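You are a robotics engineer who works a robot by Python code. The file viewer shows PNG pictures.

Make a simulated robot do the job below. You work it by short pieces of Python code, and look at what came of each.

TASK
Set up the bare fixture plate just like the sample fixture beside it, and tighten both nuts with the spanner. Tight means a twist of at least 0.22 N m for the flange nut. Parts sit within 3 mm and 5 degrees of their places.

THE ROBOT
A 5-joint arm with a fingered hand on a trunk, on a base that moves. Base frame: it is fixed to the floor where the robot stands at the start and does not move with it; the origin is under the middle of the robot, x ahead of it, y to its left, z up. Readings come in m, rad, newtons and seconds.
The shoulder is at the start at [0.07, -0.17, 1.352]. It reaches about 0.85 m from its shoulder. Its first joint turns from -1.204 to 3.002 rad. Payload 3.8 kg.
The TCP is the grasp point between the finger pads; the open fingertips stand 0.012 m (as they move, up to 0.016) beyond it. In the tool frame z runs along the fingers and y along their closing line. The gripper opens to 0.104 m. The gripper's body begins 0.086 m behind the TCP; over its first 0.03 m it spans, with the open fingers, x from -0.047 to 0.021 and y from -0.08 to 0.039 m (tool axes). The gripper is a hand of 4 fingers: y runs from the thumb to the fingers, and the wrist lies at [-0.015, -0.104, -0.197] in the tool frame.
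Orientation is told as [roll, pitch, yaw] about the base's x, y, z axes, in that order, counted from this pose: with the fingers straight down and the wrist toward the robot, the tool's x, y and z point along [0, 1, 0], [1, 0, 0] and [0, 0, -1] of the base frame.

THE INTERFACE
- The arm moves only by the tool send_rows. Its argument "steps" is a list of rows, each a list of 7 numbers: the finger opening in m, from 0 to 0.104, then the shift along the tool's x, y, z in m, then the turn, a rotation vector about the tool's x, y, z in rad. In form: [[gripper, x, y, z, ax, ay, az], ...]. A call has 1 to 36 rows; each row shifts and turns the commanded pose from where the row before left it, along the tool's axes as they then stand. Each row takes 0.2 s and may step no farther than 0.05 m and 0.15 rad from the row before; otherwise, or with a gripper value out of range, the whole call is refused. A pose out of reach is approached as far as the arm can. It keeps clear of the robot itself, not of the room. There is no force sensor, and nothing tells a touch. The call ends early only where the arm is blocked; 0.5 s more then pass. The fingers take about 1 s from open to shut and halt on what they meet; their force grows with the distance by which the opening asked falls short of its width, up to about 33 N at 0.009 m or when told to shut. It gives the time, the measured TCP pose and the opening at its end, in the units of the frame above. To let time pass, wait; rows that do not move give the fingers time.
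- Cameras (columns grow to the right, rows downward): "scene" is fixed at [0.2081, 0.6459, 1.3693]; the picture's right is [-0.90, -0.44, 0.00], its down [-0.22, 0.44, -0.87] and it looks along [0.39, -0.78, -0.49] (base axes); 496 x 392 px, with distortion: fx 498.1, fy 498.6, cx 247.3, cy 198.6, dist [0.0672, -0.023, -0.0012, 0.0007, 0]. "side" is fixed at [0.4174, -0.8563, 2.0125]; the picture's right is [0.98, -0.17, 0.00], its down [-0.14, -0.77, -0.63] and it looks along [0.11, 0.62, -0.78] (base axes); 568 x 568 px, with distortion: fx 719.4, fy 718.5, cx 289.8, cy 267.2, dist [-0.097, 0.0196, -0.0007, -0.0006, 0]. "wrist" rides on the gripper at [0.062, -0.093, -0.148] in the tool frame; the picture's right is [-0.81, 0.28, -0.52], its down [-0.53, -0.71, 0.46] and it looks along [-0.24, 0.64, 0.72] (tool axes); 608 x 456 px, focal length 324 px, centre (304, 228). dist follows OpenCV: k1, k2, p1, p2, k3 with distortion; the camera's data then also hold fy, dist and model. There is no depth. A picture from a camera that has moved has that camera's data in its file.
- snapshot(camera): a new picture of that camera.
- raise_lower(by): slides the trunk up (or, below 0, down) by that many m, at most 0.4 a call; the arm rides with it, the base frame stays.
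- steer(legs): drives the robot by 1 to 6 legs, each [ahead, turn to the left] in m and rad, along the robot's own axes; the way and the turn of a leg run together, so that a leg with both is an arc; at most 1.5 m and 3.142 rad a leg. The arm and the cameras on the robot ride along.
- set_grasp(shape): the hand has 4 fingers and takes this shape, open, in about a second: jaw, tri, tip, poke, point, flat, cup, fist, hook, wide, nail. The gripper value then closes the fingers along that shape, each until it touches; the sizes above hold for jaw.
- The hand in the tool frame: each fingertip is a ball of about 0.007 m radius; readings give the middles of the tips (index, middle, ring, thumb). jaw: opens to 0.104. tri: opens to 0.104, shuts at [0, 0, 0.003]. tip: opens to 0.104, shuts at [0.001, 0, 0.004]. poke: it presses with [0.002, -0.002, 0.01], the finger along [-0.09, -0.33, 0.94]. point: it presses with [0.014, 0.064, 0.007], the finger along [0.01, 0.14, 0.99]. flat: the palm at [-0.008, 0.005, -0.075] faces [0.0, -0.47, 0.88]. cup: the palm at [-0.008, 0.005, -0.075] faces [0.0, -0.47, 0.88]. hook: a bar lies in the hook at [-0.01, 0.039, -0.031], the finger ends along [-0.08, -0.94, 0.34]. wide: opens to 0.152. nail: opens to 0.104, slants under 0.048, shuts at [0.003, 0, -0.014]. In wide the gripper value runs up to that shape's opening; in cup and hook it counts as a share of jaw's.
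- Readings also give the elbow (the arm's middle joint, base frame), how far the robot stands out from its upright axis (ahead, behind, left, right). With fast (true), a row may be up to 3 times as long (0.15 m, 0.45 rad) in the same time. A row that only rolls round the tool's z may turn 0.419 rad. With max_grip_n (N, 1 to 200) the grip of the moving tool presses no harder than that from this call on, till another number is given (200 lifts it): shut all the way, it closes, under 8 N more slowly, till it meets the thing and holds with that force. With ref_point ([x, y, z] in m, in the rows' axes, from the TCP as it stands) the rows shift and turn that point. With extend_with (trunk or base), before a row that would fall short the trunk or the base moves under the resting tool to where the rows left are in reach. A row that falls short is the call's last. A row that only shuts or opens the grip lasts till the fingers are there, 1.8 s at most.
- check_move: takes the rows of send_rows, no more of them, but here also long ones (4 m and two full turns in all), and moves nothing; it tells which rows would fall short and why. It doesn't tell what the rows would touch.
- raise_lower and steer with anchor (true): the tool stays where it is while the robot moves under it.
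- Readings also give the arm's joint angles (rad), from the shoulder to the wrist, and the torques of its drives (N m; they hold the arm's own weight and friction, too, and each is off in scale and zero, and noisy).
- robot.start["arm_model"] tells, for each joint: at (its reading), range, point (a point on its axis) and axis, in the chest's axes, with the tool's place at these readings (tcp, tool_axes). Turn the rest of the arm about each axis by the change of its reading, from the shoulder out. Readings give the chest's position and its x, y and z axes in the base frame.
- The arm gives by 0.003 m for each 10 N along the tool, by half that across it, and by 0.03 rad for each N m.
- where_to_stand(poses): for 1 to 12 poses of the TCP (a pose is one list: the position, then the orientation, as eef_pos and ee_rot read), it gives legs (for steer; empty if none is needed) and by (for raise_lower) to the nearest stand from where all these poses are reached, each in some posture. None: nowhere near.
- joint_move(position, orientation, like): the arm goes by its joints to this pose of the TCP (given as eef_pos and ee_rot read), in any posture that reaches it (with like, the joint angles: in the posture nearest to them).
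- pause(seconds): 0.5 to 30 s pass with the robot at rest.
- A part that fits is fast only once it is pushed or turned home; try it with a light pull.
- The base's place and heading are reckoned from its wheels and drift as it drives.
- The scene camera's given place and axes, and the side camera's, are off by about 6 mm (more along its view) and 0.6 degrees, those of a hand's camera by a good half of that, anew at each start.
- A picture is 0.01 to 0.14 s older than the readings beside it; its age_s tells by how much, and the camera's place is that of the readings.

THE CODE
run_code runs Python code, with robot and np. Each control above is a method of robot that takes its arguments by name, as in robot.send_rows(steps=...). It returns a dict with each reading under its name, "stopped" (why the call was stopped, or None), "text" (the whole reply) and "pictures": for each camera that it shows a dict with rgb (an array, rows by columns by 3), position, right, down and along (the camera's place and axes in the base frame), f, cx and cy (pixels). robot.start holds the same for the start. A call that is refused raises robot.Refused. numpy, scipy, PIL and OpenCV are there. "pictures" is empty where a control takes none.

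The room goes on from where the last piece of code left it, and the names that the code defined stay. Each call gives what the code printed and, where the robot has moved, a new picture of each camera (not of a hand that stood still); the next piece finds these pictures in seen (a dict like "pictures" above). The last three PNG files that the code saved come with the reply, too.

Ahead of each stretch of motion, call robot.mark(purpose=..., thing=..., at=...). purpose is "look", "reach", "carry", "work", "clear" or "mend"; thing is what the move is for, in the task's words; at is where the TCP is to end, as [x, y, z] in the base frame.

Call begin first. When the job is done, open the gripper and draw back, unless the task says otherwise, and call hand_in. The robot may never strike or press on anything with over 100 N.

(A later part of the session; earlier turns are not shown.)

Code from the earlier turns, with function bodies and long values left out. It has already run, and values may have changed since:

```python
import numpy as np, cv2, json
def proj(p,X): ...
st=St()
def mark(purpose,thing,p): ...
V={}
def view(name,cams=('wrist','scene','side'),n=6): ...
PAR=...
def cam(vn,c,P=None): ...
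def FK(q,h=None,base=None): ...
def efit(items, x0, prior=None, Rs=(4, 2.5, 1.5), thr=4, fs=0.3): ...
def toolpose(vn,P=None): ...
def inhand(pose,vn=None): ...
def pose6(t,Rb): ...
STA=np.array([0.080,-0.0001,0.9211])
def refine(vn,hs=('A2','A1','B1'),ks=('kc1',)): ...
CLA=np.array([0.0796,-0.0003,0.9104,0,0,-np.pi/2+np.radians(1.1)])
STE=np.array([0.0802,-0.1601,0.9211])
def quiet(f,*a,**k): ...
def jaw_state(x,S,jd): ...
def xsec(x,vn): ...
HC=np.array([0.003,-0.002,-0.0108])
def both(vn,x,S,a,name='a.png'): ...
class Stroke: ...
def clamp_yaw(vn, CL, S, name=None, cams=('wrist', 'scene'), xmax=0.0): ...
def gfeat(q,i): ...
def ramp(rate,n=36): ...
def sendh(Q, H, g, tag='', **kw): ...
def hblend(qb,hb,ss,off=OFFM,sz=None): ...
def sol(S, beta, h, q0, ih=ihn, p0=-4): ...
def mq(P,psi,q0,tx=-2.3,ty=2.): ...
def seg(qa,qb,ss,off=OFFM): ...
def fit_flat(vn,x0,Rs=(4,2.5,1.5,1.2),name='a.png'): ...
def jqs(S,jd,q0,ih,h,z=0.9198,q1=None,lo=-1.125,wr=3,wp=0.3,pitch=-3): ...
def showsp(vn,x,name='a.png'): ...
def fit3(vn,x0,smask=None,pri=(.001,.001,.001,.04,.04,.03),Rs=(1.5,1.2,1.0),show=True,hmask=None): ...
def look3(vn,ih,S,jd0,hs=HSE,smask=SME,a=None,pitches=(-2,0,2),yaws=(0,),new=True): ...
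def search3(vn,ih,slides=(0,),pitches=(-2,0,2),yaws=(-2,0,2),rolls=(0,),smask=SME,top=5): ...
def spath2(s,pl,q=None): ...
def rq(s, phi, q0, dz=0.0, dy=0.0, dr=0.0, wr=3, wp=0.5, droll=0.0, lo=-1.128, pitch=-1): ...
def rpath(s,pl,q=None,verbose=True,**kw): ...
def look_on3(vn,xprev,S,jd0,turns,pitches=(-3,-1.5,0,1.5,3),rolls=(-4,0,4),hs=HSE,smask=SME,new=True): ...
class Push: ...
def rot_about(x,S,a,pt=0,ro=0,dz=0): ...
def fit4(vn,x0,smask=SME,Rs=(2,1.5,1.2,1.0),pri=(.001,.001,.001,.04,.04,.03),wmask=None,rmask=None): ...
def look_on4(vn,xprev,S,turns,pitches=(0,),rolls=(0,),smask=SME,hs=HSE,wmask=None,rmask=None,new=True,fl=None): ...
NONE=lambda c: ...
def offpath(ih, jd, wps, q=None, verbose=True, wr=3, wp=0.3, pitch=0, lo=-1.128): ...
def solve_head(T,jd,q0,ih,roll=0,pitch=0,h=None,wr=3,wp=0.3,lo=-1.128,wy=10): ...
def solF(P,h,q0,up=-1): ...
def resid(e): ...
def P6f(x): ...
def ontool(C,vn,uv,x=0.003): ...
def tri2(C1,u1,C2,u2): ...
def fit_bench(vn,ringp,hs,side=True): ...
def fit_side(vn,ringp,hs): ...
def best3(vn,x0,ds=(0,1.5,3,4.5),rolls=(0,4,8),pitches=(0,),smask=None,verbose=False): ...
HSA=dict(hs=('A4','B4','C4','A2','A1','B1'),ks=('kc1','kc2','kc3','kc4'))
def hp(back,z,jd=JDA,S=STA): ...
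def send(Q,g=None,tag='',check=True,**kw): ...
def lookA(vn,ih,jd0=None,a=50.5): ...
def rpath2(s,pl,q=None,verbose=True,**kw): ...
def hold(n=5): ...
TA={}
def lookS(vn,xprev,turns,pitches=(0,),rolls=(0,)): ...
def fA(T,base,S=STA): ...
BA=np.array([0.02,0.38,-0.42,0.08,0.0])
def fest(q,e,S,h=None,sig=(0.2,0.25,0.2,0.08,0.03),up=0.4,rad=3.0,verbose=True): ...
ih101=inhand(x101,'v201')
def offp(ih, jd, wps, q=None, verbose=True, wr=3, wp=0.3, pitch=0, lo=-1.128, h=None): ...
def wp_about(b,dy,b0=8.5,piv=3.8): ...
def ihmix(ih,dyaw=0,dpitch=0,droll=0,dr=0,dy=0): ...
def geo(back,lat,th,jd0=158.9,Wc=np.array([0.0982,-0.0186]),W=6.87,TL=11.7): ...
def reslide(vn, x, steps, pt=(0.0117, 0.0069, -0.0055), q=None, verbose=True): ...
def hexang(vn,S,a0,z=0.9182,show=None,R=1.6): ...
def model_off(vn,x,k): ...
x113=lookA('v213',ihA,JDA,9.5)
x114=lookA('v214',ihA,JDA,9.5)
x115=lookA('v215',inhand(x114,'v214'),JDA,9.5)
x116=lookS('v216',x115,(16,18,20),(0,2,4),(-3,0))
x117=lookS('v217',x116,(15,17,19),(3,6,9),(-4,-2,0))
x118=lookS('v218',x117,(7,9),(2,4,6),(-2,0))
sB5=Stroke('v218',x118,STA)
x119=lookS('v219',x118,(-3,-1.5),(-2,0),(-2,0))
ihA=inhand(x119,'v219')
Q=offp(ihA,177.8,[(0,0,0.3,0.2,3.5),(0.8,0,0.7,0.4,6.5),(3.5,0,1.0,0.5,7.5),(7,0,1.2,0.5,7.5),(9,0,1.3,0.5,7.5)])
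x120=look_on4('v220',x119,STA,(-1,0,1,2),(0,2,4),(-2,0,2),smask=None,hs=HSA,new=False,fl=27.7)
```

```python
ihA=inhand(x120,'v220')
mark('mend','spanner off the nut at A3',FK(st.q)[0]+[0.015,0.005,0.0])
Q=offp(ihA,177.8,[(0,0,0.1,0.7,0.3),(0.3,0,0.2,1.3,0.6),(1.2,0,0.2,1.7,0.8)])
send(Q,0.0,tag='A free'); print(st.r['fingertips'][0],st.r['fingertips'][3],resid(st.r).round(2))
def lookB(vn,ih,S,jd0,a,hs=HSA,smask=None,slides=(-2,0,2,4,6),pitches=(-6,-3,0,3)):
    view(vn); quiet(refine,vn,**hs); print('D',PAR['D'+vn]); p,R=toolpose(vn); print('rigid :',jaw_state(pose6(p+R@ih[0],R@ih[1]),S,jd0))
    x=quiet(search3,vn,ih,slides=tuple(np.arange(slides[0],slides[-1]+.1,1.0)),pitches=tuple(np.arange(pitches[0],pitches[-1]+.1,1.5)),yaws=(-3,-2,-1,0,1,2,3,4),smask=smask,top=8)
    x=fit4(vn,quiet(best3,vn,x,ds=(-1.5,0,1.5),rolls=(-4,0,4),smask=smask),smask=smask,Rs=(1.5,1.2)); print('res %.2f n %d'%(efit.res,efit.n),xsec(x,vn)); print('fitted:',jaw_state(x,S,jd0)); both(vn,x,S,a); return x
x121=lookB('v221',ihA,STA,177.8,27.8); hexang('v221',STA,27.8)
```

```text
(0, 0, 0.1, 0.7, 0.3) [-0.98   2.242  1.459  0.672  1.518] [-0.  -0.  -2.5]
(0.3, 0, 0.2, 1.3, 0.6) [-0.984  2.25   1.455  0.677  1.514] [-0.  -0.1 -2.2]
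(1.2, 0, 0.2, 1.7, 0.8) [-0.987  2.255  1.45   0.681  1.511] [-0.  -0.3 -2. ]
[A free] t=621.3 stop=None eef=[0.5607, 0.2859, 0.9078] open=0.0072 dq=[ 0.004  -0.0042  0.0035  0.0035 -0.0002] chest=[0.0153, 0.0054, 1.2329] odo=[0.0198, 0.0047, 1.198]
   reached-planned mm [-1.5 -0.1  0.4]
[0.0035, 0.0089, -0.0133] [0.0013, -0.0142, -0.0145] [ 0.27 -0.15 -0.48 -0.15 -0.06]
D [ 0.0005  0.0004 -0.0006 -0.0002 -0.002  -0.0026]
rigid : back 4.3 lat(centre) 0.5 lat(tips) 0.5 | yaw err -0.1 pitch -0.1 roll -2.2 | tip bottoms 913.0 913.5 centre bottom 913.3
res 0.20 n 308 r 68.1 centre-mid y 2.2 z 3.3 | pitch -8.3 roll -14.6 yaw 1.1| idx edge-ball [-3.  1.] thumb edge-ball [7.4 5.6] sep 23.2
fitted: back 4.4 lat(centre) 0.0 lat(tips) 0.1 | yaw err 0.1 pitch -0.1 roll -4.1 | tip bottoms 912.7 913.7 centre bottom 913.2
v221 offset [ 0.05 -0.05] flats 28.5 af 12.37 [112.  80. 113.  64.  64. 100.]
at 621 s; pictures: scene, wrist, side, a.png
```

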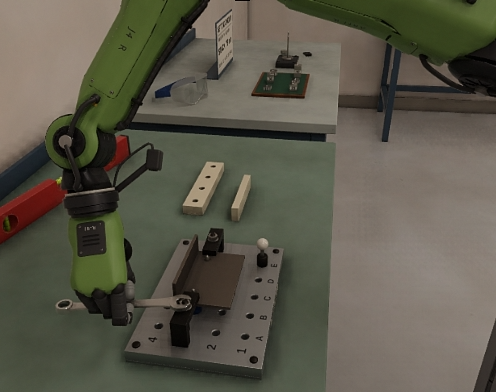

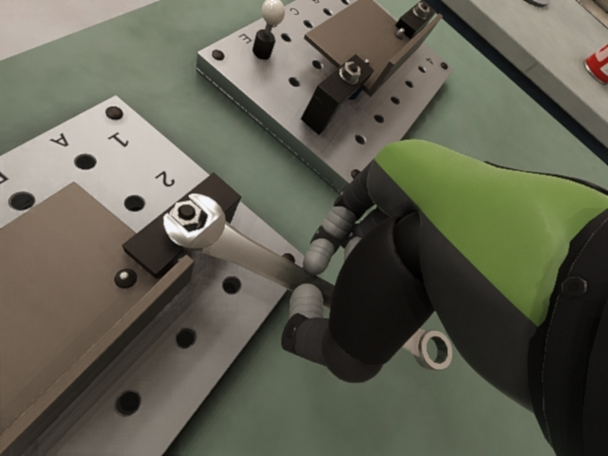

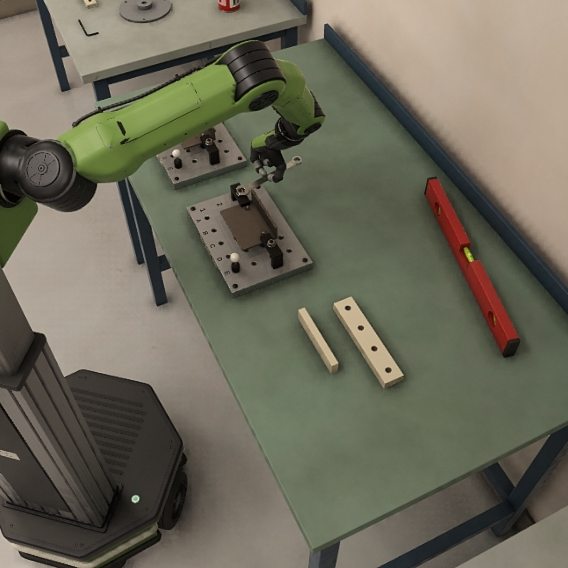

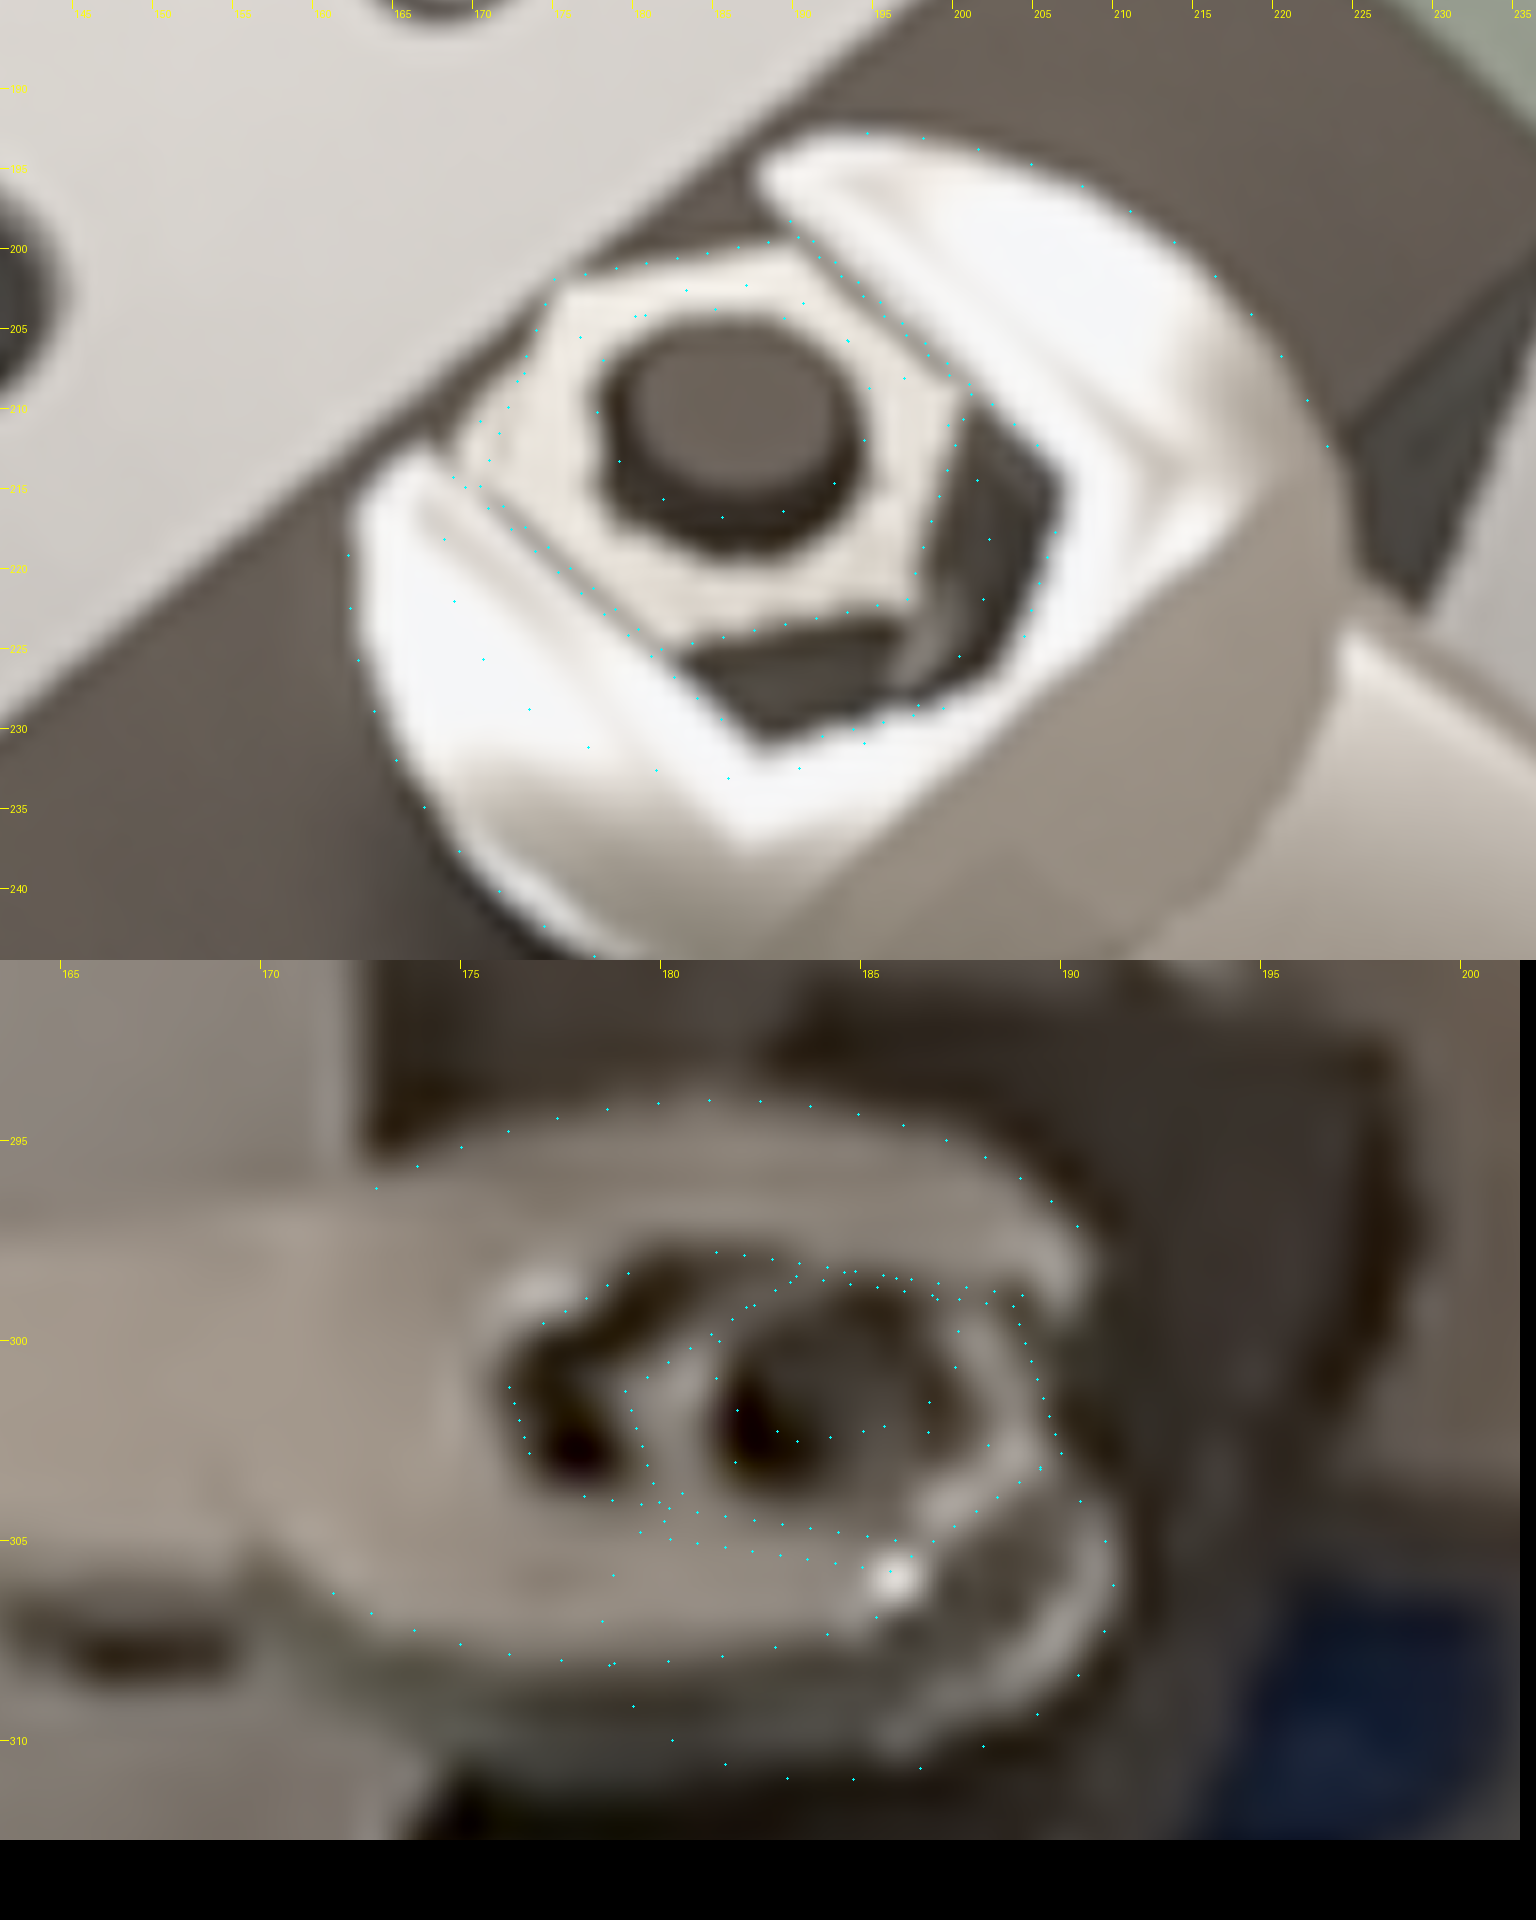

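```python
ihA=inhand(x121,'v221')
s15,c15=np.sin(np.radians(15)),np.cos(np.radians(15))
wp=[(-3.0,0,0,0,0)]+[(-3.0-d*c15,d*s15,0,0,0) for d in (3,7,10.3)]+[(-3.0-7.6*c15,7.6*s15,0,0.2,0)]
Q=offp(ihA,178,wp)
send(Q,0.0,tag='A re-slide 2'); print(st.r['fingertips'][0],st.r['fingertips'][3],resid(st.r).round(2))
x122=look_on4('v222',x119,STA,(-1,0,1,2),(0,2,4),(-2,0,2),smask=None,hs=HSA,fl=28.2); hexang('v222',STA,28)
```

```text
(-3.0, 0, 0, 0, 0) [-0.985  2.254  1.457  0.681  1.514] [ 0.   0.1 -3.9]
(np.float64(-5.897777478867205), np.float64(0.7764571353075622), 0, 0, 0) [-0.985  2.252  1.463  0.684  1.515] [ 0.   0.7 -3.9]
(np.float64(-9.761480784023478), np.float64(1.8117333157176452), 0, 0, 0) [-0.985  2.248  1.47   0.688  1.517] [ 0.   1.3 -3.9]
(np.float64(-12.949036010777405), np.float64(2.6658361645559636), 0, 0, 0) [-0.984  2.244  1.476  0.691  1.518] [ 0.   1.9 -3.9]
(np.float64(-10.341036279796919), np.float64(1.9670247427791576), 0, 0.2, 0) [-0.985  2.248  1.471  0.688  1.515] [ 0.   1.4 -3.9]
[A re-slide 2] t=622.5 stop=None eef=[0.5504, 0.2821, 0.9062] open=0.0078 dq=[-0.0033  0.0016  0.0019 -0.0024  0.0005] chest=[0.0155, 0.0049, 1.235] odo=[0.0198, 0.0046, 1.198]
   reached-planned mm [-1.  -0.4  0.8]
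[0.0036, 0.0103, -0.014] [0.002, -0.0126, -0.0153] [-0.97  0.68  0.39  0.51  0.01]
D [ 0.0004  0.      0.0002 -0.0002 -0.0008 -0.0036]
res 0.21 n 310 r 60.4 centre-mid y 1.0 z 5.1 | pitch -7.9 roll -14.9 yaw 1.4| idx edge-ball [-4.1  2.8] thumb edge-ball [6.1 7.5] sep 23.0
jaw dir 177.8 back 1.2 lat(centre) 0.1 lat(tips) 0.1 | yaw err 0.0 pitch 1.7 roll -3.9 | tip bottoms 913.1 914.0 centre bottom 913.2
v222 offset [ 0.12 -0.1 ] flats 28.1 af 12.37 [112.  76. 114.  56.  46.  93.]
at 623 s; pictures: scene, wrist, side, a.png, b.png
```

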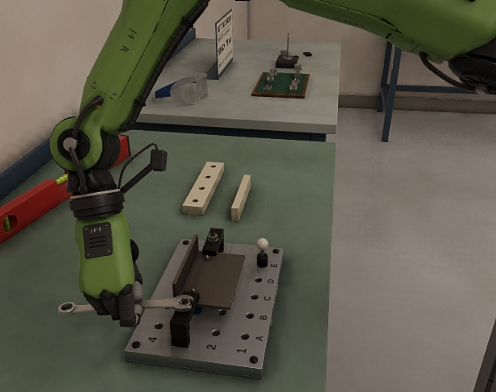

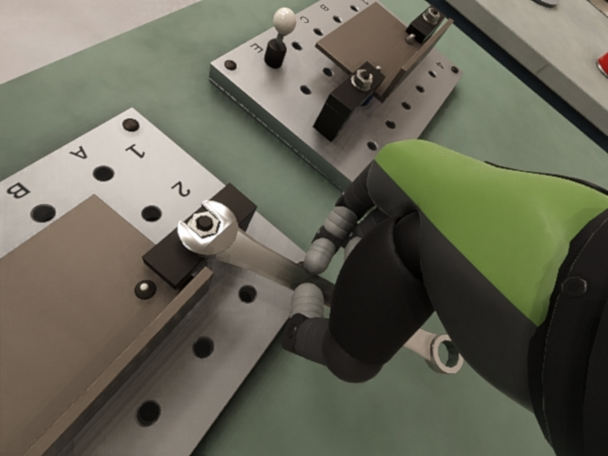

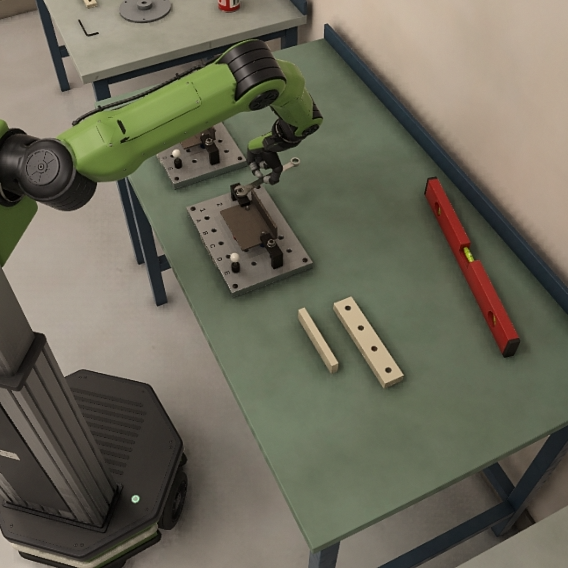

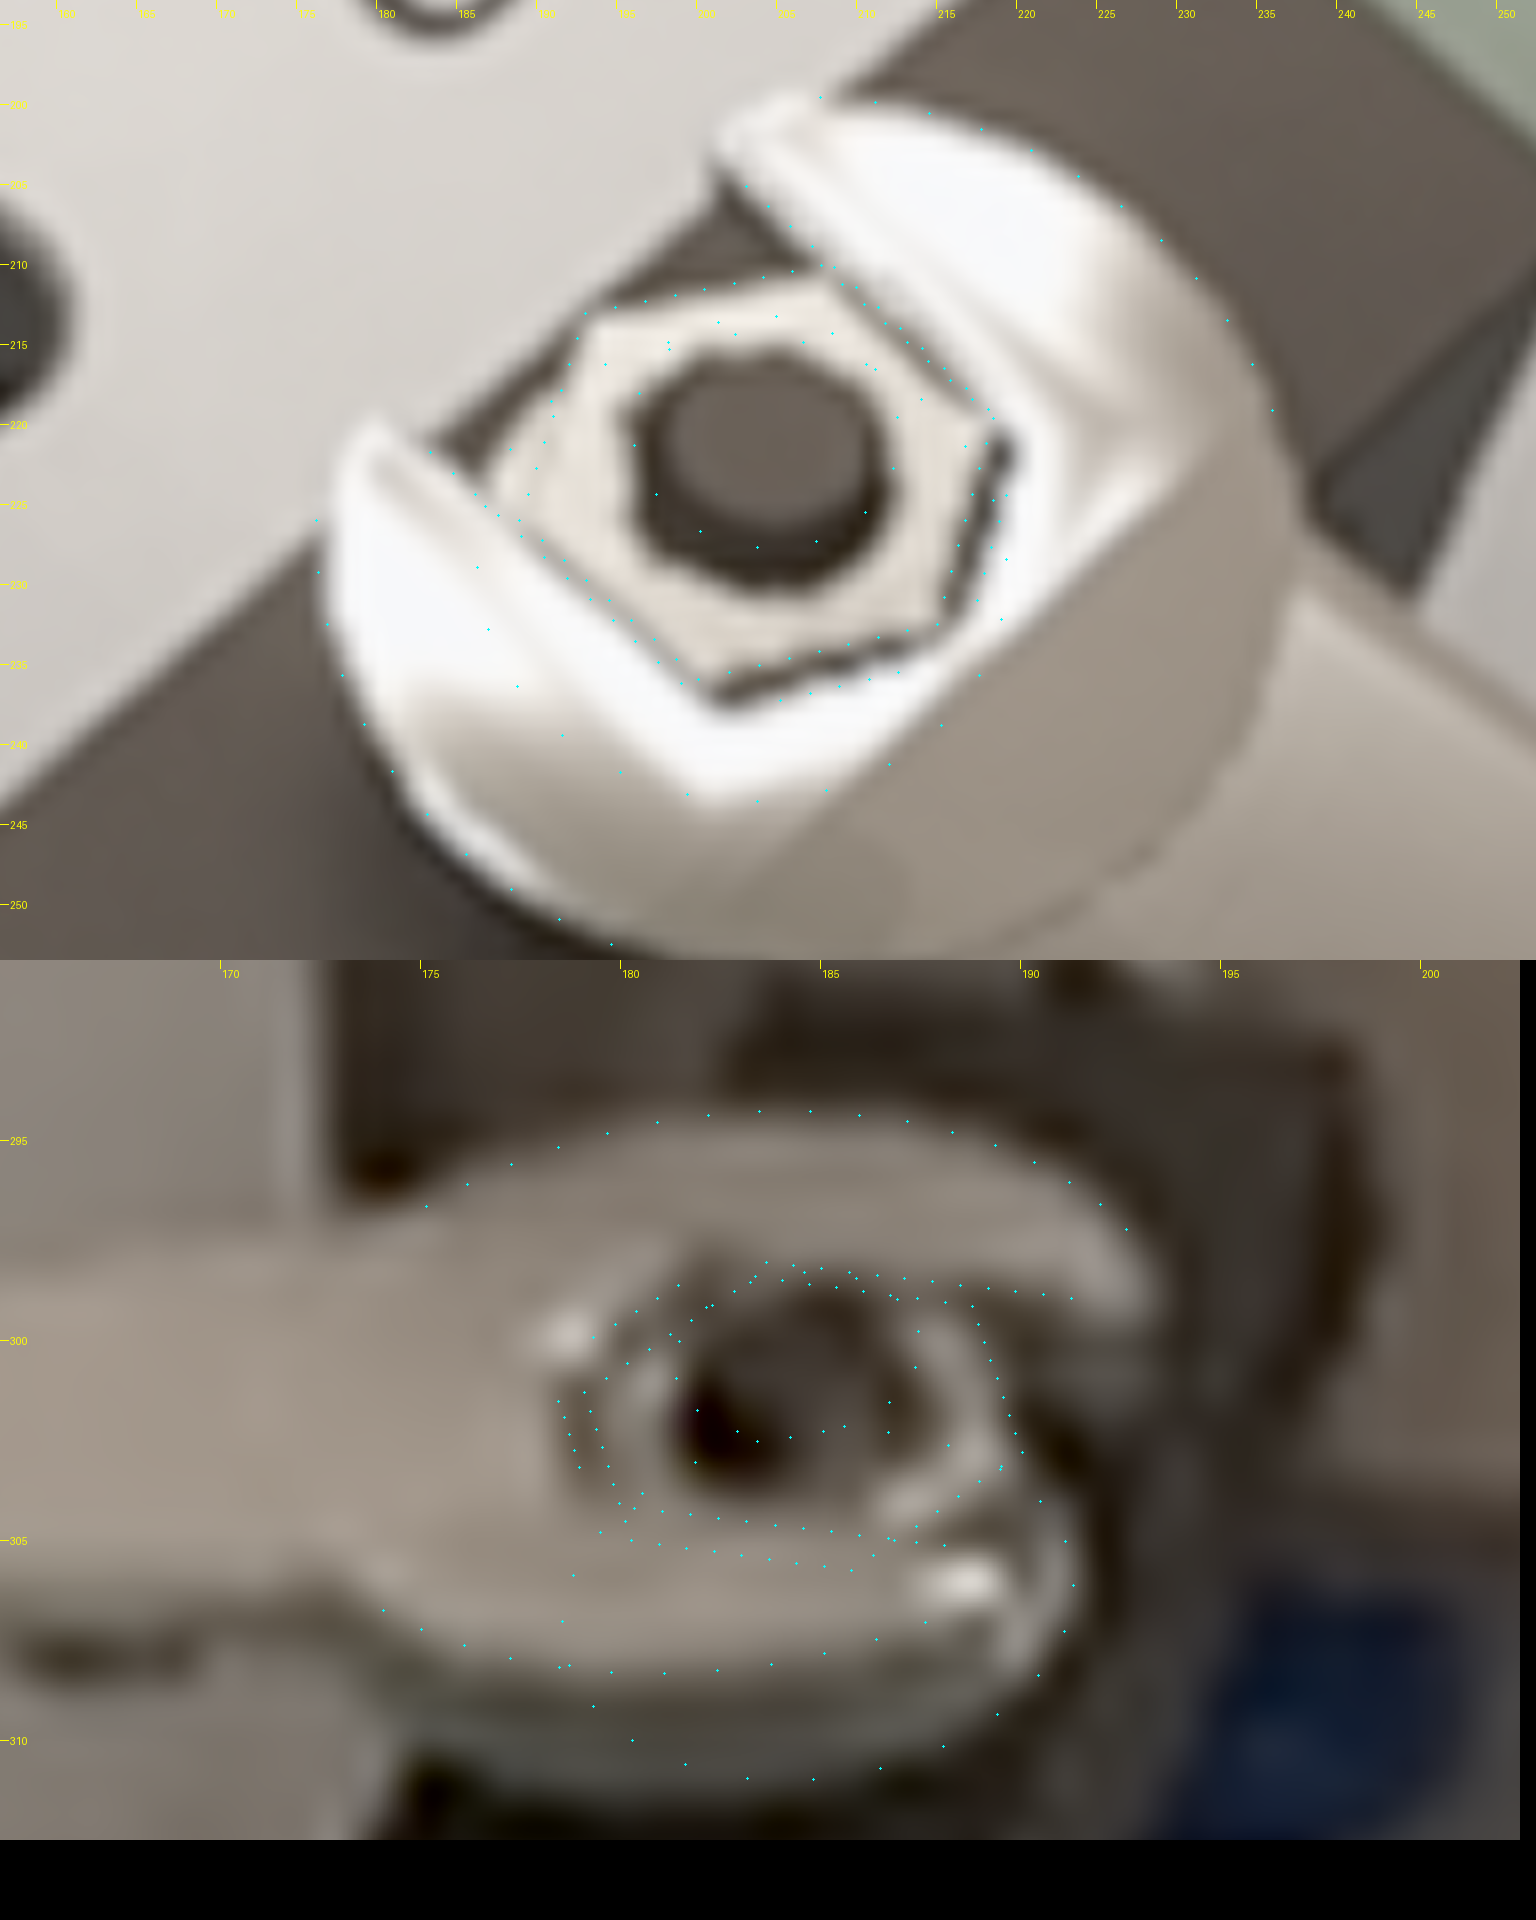

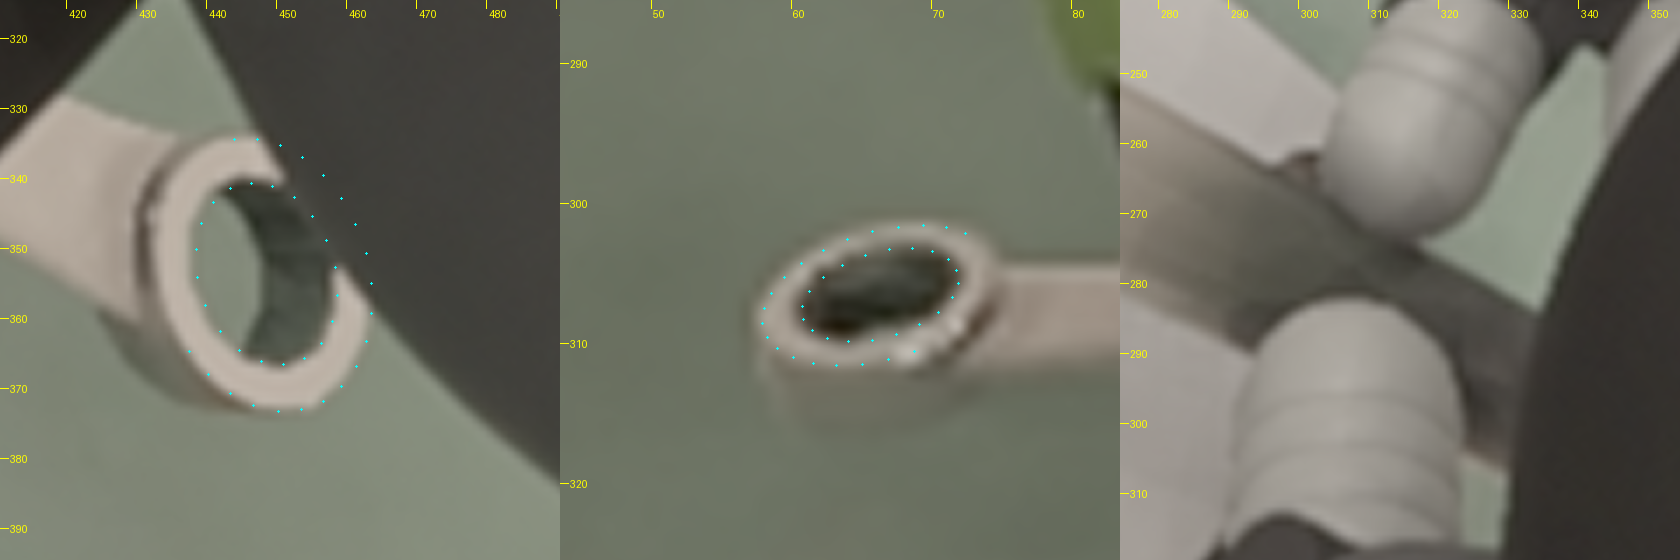

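```python
ihA=inhand(x122,'v222')
mark('clear','spanner off the nut at A3',FK(st.q)[0]+[0.022,0.008,0.005])
Q=offp(ihA,178.3,[(1.4,-0.37,0,0.3,0.3),(3.5,-0.37,0.2,0.5,0.6),(6,-0.37,0.4,0.5,0.8),(8,-0.37,0.5,0.5,0.8)])
send(Q,0.0,tag='A slide back 3'); print(st.r['fingertips'][0],st.r['fingertips'][3],resid(st.r).round(2))
x123=lookB('v223',ihA,STA,178.3,28.3); hexang('v223',STA,28)
```

```text
(1.4, -0.37, 0, 0.3, 0.3) [-0.991  2.254  1.468  0.687  1.512] [ 0.   1.5 -3.7]
(3.5, -0.37, 0.2, 0.5, 0.6) [-0.995  2.261  1.458  0.693  1.512] [ 0.   1.3 -3.4]
(6, -0.37, 0.4, 0.5, 0.8) [-0.998  2.264  1.449  0.697  1.513] [ 0.   1.1 -3.2]
(8, -0.37, 0.5, 0.5, 0.8) [-0.999  2.265  1.444  0.698  1.512] [ 0.   0.8 -3.2]
[A slide back 3] t=623.6 stop=None eef=[0.5572, 0.284, 0.9084] open=0.0077 dq=[ 0.004  -0.001  -0.0039  0.0108  0.0051] chest=[0.0162, 0.0038, 1.2327] odo=[0.0198, 0.0046, 1.198]
   reached-planned mm [0.1 0.3 0.1]
[0.0036, 0.0103, -0.014] [0.0027, -0.0124, -0.0159] [-0.31  0.7  -0.63  0.05 -0.02]
D [-0.0003  0.0004 -0.0002  0.     -0.0006 -0.0012]
rigid : back 9.2 lat(centre) -0.5 lat(tips) -0.5 | yaw err -0.1 pitch 1.2 roll -3.3 | tip bottoms 913.4 914.1 centre bottom 913.5
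res 0.16 n 310 r 61.1 centre-mid y 0.5 z 4.8 | pitch -8.4 roll -14.6 yaw 1.5| idx edge-ball [-4.4  2.2] thumb edge-ball [5.5 7.4] sep 22.8
fitted: back 8.4 lat(centre) -0.0 lat(tips) -0.1 | yaw err -0.1 pitch 0.6 roll -3.1 | tip bottoms 913.5 914.2 centre bottom 913.8
v223 offset [0.17 0.02] flats 28.2 af 12.42 [109.  85. 108.  59.  45.  96.]
at 624 s; pictures: scene, wrist, side, a.png
```

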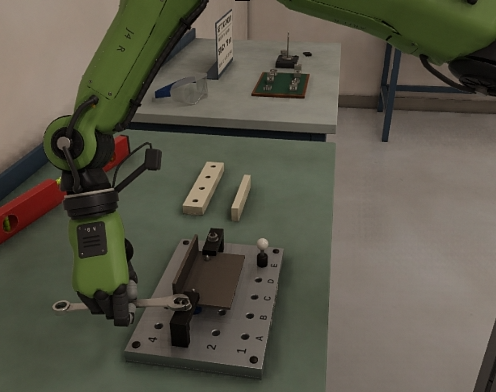

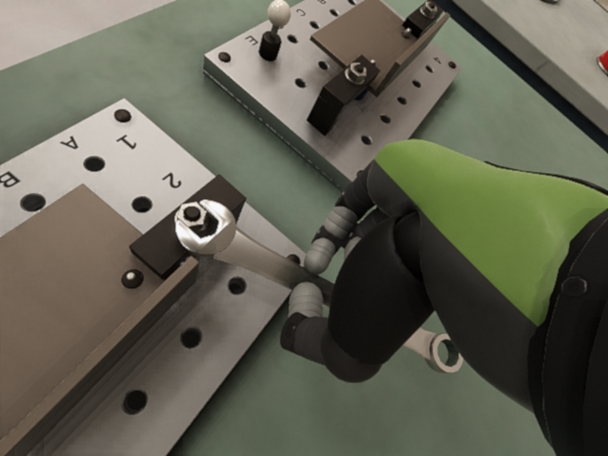

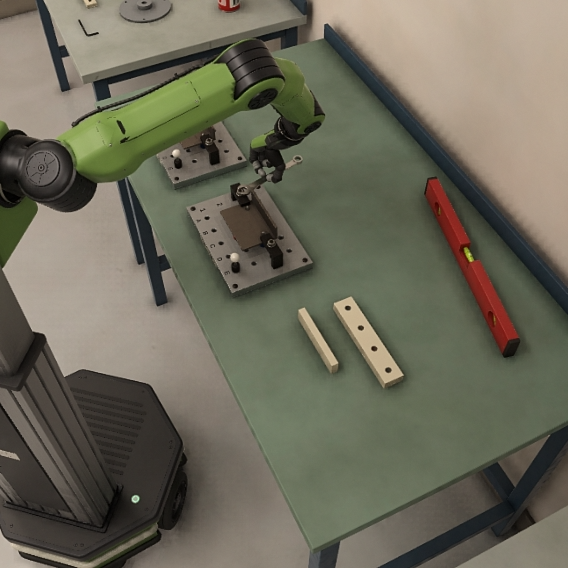

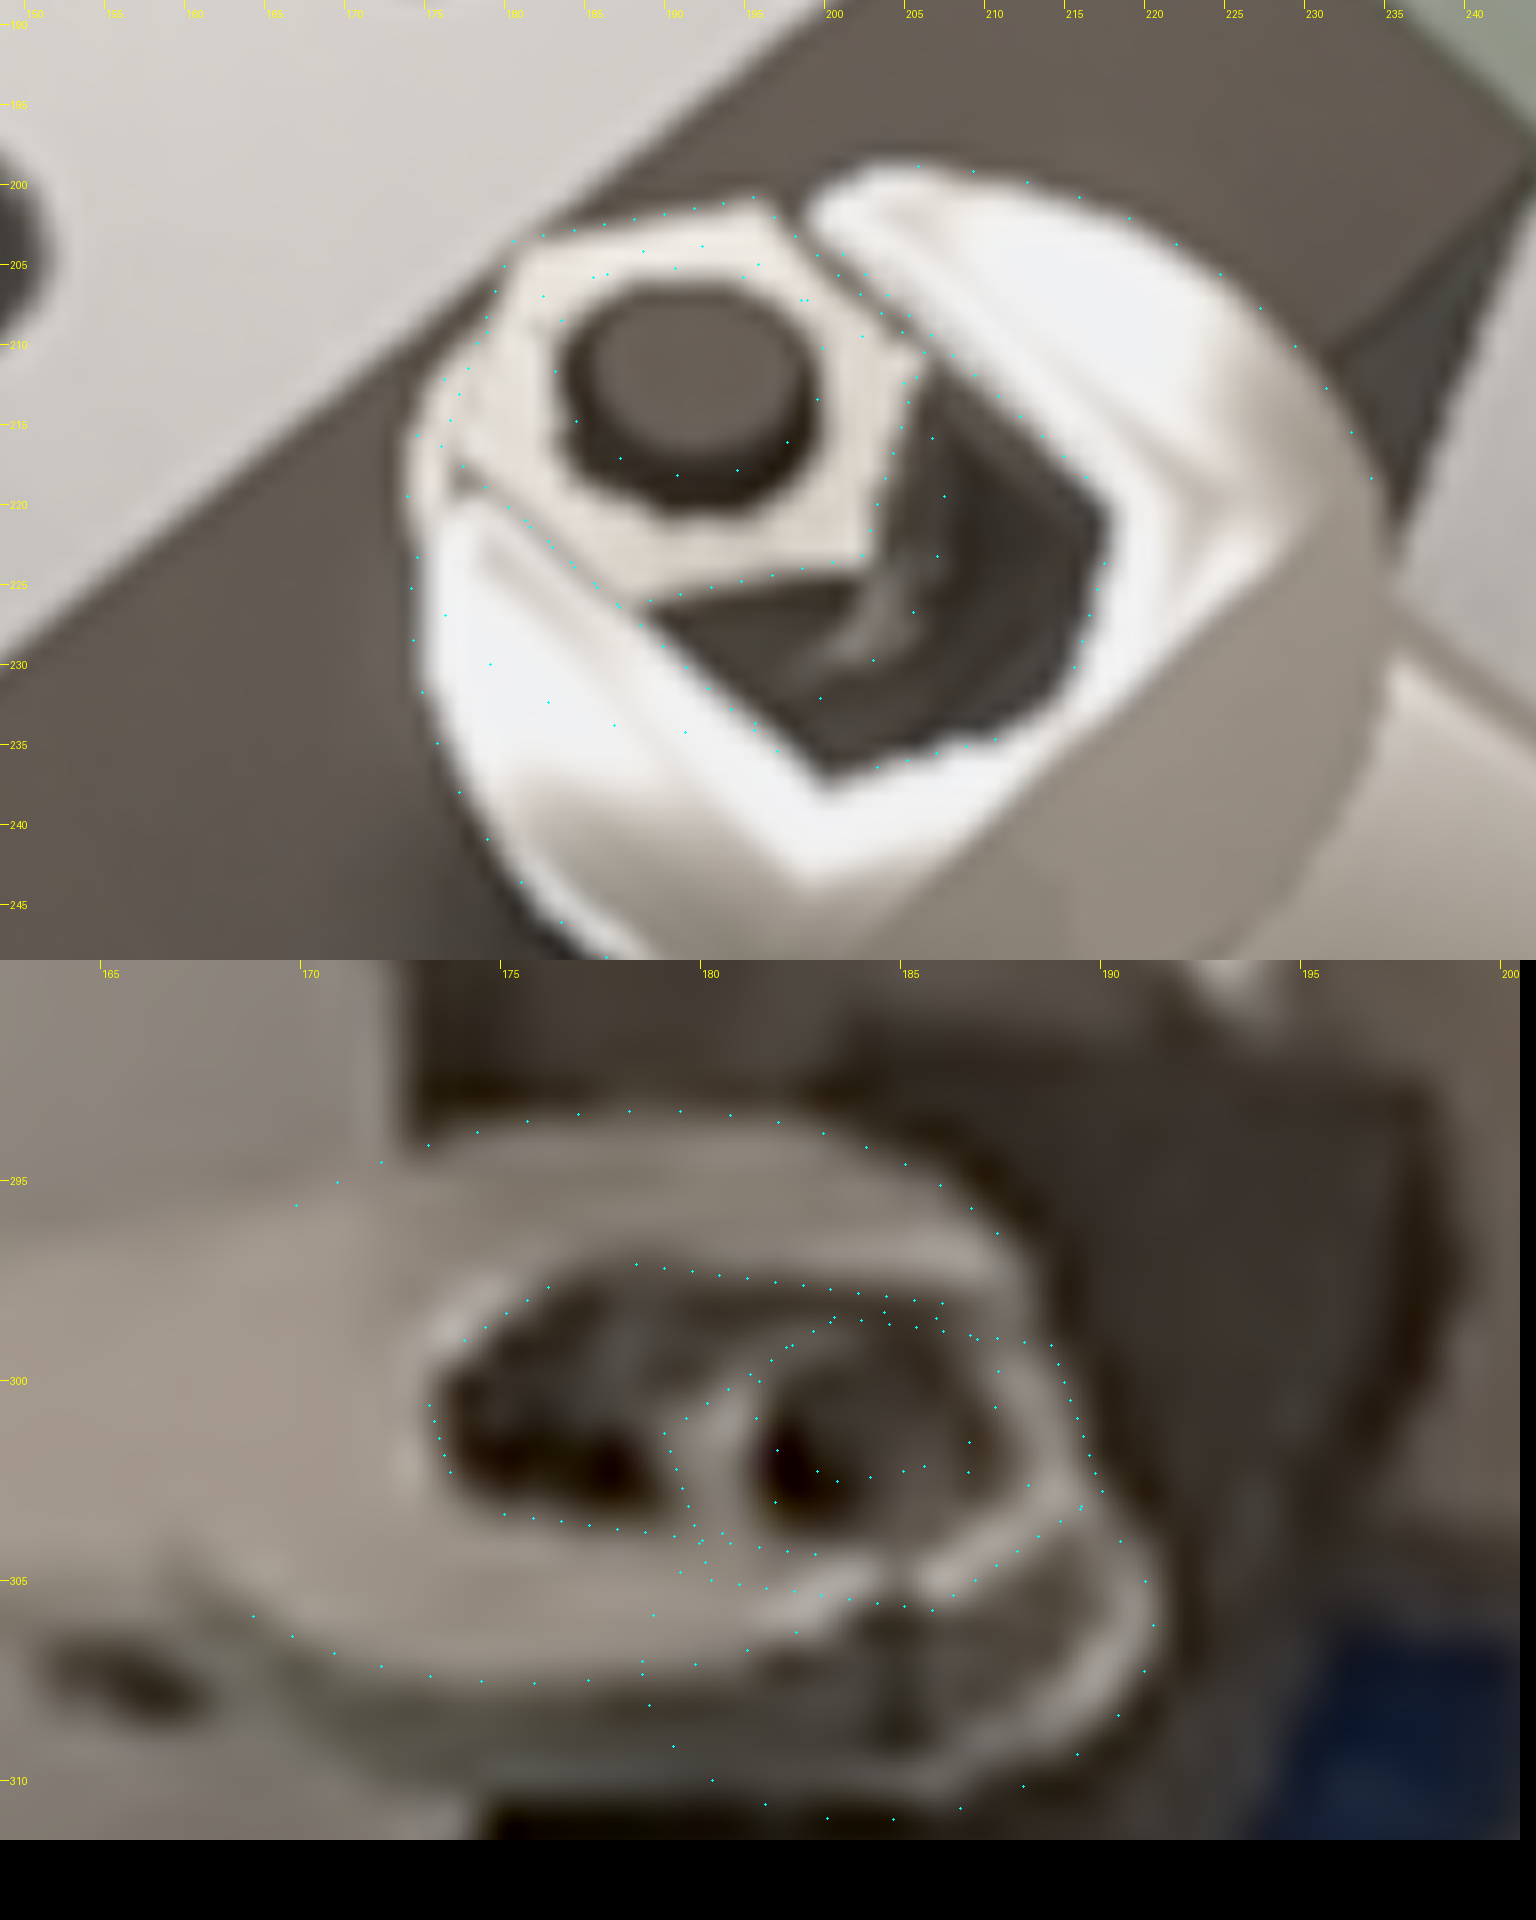

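```python
ihA=inhand(x123,'v223')
for vn in [k for k in V if k[1:].isdigit() and 160<=int(k[1:])<=189]:
    if 'wrist' not in V[vn]: continue
    C=cam(vn,'wrist'); u=proj(C,np.r_[STE[:2],0.9182])[0]; d=np.linalg.norm(C['position']-STE)
    if 20<u[0]<590 and 20<u[1]<440 and d<0.3:
        try: print('D' if 'D'+vn in PAR else '-',u.round(0),round(d,3),end=' '); hexang(vn,STE,45)
        except Exception as ex: print(ex)
ihL=ih101
for h in (1.36,1.38,1.40,1.42,1.44):
    q=np.array([-1.05,1.7,1.2,0.3,1.3]); print('h',h)
    for nm,T,jd,r_,ih in (('hover',hp(23,0.93,134.9,STE),134.9,-2,ihA),('entry',hp(16.5,0.922,134.9,STE),134.9,-2,ihA),('home',hp(0.9,0.9195,134.9,STE),134.9,-3,ihA),('home*',hp(0.9,0.9195,134.9,STE),134.9,-3,ihL),('125*',hp(0.9,0.9195,125,STE),125,-4,ihL),('115*',hp(0.9,0.9195,115,STE),115,-5,ihL),('105*',hp(0.9,0.9195,105,STE),105,-6,ihL)):
        q,a=solve_head(T,jd,q,ih,r_,0,h=h); print('  ',nm,q.round(3),a.round(1))
```

```text
D [219. 209.] 0.18 v160 offset [-0.52  0.12] flats 30.5 af 13.00 [28.  4. 37. 48. -5.  0.]
D [223. 207.] 0.183 v161 offset [-0.59 -0.07] flats 22.8 af 13.31 [33.  4. 28. 46. -0. 15.]
D [179. 194.] 0.18 v162 offset [-0.15 -0.28] flats 23.2 af 13.49 [ 50.   5.  42. 104.  42.  16.]
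D [242.  72.] 0.205 v163 offset [ 0.16 -0.54] flats 22.0 af 13.07 [65.  9. -0. 62. 66. 24.]
D [266.  23.] 0.187 v165 offset [ 0.42 -1.12] flats 22.3 af 13.11 [59.  2. -2. 61. 52. 20.]
D [266.  22.] 0.187 v166 offset [-0.03 -0.66] flats 44.6 af 14.06 [30. -4. 10. 33. 31. 28.]
D [237.  71.] 0.202 v167 offset [ 0.2  -0.44] flats 22.5 af 13.11 [60. 11.  2. 65. 62. 31.]
D [200. 201.] 0.278 v168 offset [-0.18  0.08] flats 20.5 af 13.35 [38. 69. 69. 76.  9.  0.]
D [165. 205.] 0.192 v169 offset [-0.23  0.01] flats 20.9 af 12.80 [ 67.  97. 101.  54.  92.  79.]
D [172. 207.] 0.176 v170 offset [-0.13 -0.02] flats 21.9 af 12.83 [ 59.  93. 107.  48.  94.  74.]
D [180. 219.] 0.173 v171 offset [-0.18 -0.01] flats 22.3 af 12.85 [ 53.  85. 103.  39.  94.  68.]
D [181. 221.] 0.176 v172 offset [-0.15 -0.02] flats 22.0 af 12.89 [ 49.  88. 104.  38.  93.  72.]
D [189. 229.] 0.178 v173 offset [-0.46 -1.03] flats 54.6 af 13.64 [ 34.  46. 101.  30.  14.  29.]
D [203. 234.] 0.172 v174 offset [-1.25 -0.52] flats 63.2 af 12.75 [ 15.  39.  83. -12. -21.   8.]
D [203. 238.] 0.172 v175 offset [-1.23 -0.07] flats 54.5 af 12.66 [ 19.  31.  82. -27. -13.  29.]
D [204. 234.] 0.173 v176 offset [-0.23  0.4 ] flats 65.2 af 12.36 [ 33.  72.  48. -20.  35.  51.]
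D [208. 229.] 0.177 v177 offset [-0.38  0.13] flats 57.8 af 12.33 [ 40.  68.  70. -10.  32.  43.]
D [208. 230.] 0.181 v178 offset [-0.11  0.41] flats 46.0 af 12.64 [14. 33. 60. -9.  5. 17.]
D [209. 229.] 0.182 v179 offset [-0.34  0.36] flats 45.7 af 12.32 [ 14.  35.  73. -10.   6.  20.]
D [209. 229.] 0.182 v180 offset [-0.31  0.43] flats 45.3 af 12.33 [ 13.  35.  79. -11.   7.  20.]
D [184. 227.] 0.209 v181 offset [-0.05 -0.12] flats 45.3 af 13.13 [69. 64. 90. 86. 50. 57.]
D [128.  46.] 0.197 v182 offset [-0.1   0.31] flats 44.8 af 13.46 [ 42.   7.  88. 103.  34.  50.]
D [314.  76.] 0.219 v186 offset [-0.21 -0.6 ] flats 46.3 af 13.48 [ 6.  4. 71. 49. 16. 36.]
D [347.  51.] 0.214 v187 offset [-0.53 -1.51] flats 45.4 af 13.39 [ 1.  0. 58. 41. 13. 43.]
D [324.  94.] 0.229 v188 offset [ 0.07 -0.65] flats 46.2 af 13.91 [14.  5. 63. 51. 16. 35.]
h 1.36
   hover [-1.115  1.652  1.278  0.587  1.625] [ 0.   6.7 -2. ]
   entry [-1.122  1.656  1.319  0.523  1.618] [ 0.   5.2 -2. ]
   home [-1.105  1.636  1.368  0.487  1.607] [ 0.   6.3 -3. ]
   home* [-0.989  1.472  1.349  0.526  1.522] [ 0.  9. -3.]
   125* [-0.919  1.337  1.298  0.578  1.611] [ 0.  16.9 -3.9]
   115* [-0.808  1.159  1.198  0.69   1.692] [ 0.  28.4 -4.6]
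   105* [-0.616  0.927  0.976  0.927  1.779] [ 0.  46.1 -4.5]
h 1.38
   hover [-1.128  1.654  1.343  0.437  1.587] [-0.   1.5 -2.8]
   entry [-1.128  1.65   1.39   0.362  1.57 ] [-0.  -0.3 -3.3]
   home [-1.128  1.654  1.441  0.317  1.577] [-0.   0.1 -3.1]
   home* [-1.007  1.479  1.42   0.364  1.467] [ 0.   2.7 -3. ]
   125* [-0.945  1.353  1.369  0.419  1.559] [ 0.  10.3 -3.9]
   115* [-0.847  1.185  1.273  0.533  1.64 ] [ 0.  21.2 -4.7]
   105* [-0.673  0.959  1.063  0.771  1.719] [ 0.  38.1 -5. ]
h 1.4
   hover [-1.128  1.641  1.425  0.256  1.526] [-0.  -4.6 -4.4]
   entry [-1.128  1.639  1.482  0.159  1.504] [-0.  -7.2 -4.9]
   home [-1.128  1.644  1.54   0.098  1.507] [-0.  -7.4 -5. ]
   home* [-1.021  1.483  1.514  0.155  1.399] [-0.  -5.2 -3. ]
   125* [-0.97   1.371  1.459  0.221  1.501] [ 0.   2.4 -4. ]
   115* [-0.884  1.214  1.362  0.346  1.587] [ 0.  13.2 -4.8]
   105* [-0.728  0.996  1.161  0.592  1.663] [ 0.  29.6 -5.3]
h 1.42
   hover [-1.128  1.633  1.541  0.003  1.448] [ -0.  -13.3  -5.9]
   entry [-1.128  1.636  1.644 -0.192  1.403] [  0.  -19.2  -6.5]
   home [-1.065  1.556  1.759 -0.369  1.267] [ -0.  -23.4  -9.3]
   home* [-1.017  1.472  1.682 -0.21   1.264] [ -0.  -18.4  -3.5]
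   125* [-0.993  1.395  1.603 -0.089  1.415] [-0.  -9.3 -4.2]
   115* [-0.923  1.253  1.487  0.088  1.525] [ 0.   2.8 -4.9]
   105* [-0.783  1.037  1.276  0.377  1.607] [ 0.  20.1 -5.5]
h 1.44
   hover [-0.547  0.947  1.909 -1.193  0.273] [  0.  -52.9  -2.4]
   entry [-0.529  0.912  1.893 -1.18   0.248] [  0.  -51.7  -2.3]
   home [-0.539  0.896  1.917 -1.16   0.252] [ -0.  -49.7  -3.3]
   home* [-0.738  1.091  1.888 -0.812  0.593] [  0.  -41.6  -4. ]
   125* [-0.71   1.053  1.903 -0.929  0.681] [  0.  -40.9  -4.9]
   115* [-0.675  1.009  1.915 -1.055  0.759] [  0.  -40.3  -5.9]
   105* [-0.637  0.964  1.923 -1.178  0.837] [  0.  -39.5  -6.8]
at 624 s; pictures: none, as the robot has not moved
```

```python
Q=offp(ihA,178.3,[(2,0,0.1,0,0),(5.5,0,0.3,0,0),(9,0,0.8,0,0),(12,-1.2,2.5,0.5,0),(14.5,-4,7,1,0)])
send(Q,0.0,tag='A off 3'); print(st.r['fingertips'][0],st.r['fingertips'][3],resid(st.r).round(2))
x124=lookB('v224',ihA,STA,178.3,28.3,slides=(-1,3)); hexang('v224',STA,28); clamp_yaw('v224',CLA,STA)
```

```text
(2, 0, 0.1, 0, 0) [-0.998  2.267  1.436  0.704  1.513] [ 0.   0.1 -3. ]
(5.5, 0, 0.3, 0, 0) [-0.999  2.269  1.427  0.705  1.51 ] [-0.  -0.3 -3. ]
(9, 0, 0.8, 0, 0) [-1.     2.27   1.417  0.708  1.509] [-0.  -0.7 -3. ]
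(12, -1.2, 2.5, 0.5, 0) [-0.999  2.277  1.409  0.712  1.503] [-0.  -1.2 -3. ]
(14.5, -4, 7, 1, 0) [-0.994  2.286  1.4    0.724  1.504] [-0.  -1.5 -3. ]
[A off 3] t=625.3 stop=None eef=[0.5707, 0.2921, 0.9148] open=0.0063 dq=[-0.0026 -0.0015  0.0068 -0.014  -0.0001] chest=[0.0163, 0.0049, 1.2353] odo=[0.0198, 0.0046, 1.198]
   reached-planned mm [-0.6 -0.4 -0. ]
[0.0026, 0.0106, -0.0126] [0.0022, -0.0125, -0.0147] [-0.03 -0.18 -0.48  0.02  0.03]
D [-0.0006  0.     -0.0005  0.0002 -0.0003 -0.0004]
rigid : back 22.5 lat(centre) -3.7 lat(tips) -3.6 | yaw err 0.9 pitch -1.8 roll -3.0 | tip bottoms 918.5 919.2 centre bottom 919.1
res 0.21 n 296 r 61.0 centre-mid y 1.1 z 4.6 | pitch -9.5 roll -1.7 yaw -2.0| idx edge-ball [-3.9  3.3] thumb edge-ball [6.  5.8] sep 23.2
fitted: back 24.4 lat(centre) -0.3 lat(tips) 0.5 | yaw err 4.8 pitch -5.3 roll 9.1 | tip bottoms 917.7 915.6 centre bottom 917.6
v224 offset [ 0.02 -0.08] flats 27.4 af 12.68 [100. 118. 105.  74. 112. 101.]
v224 ['wrist yaw off -1.55 (res 0.15 n 35) shift [0.3 0.3]', 'scene yaw off -1.42 (res 0.14 n 51) shift [0.7 0.9]']
at 625 s; pictures: scene, wrist, side, a.png
```

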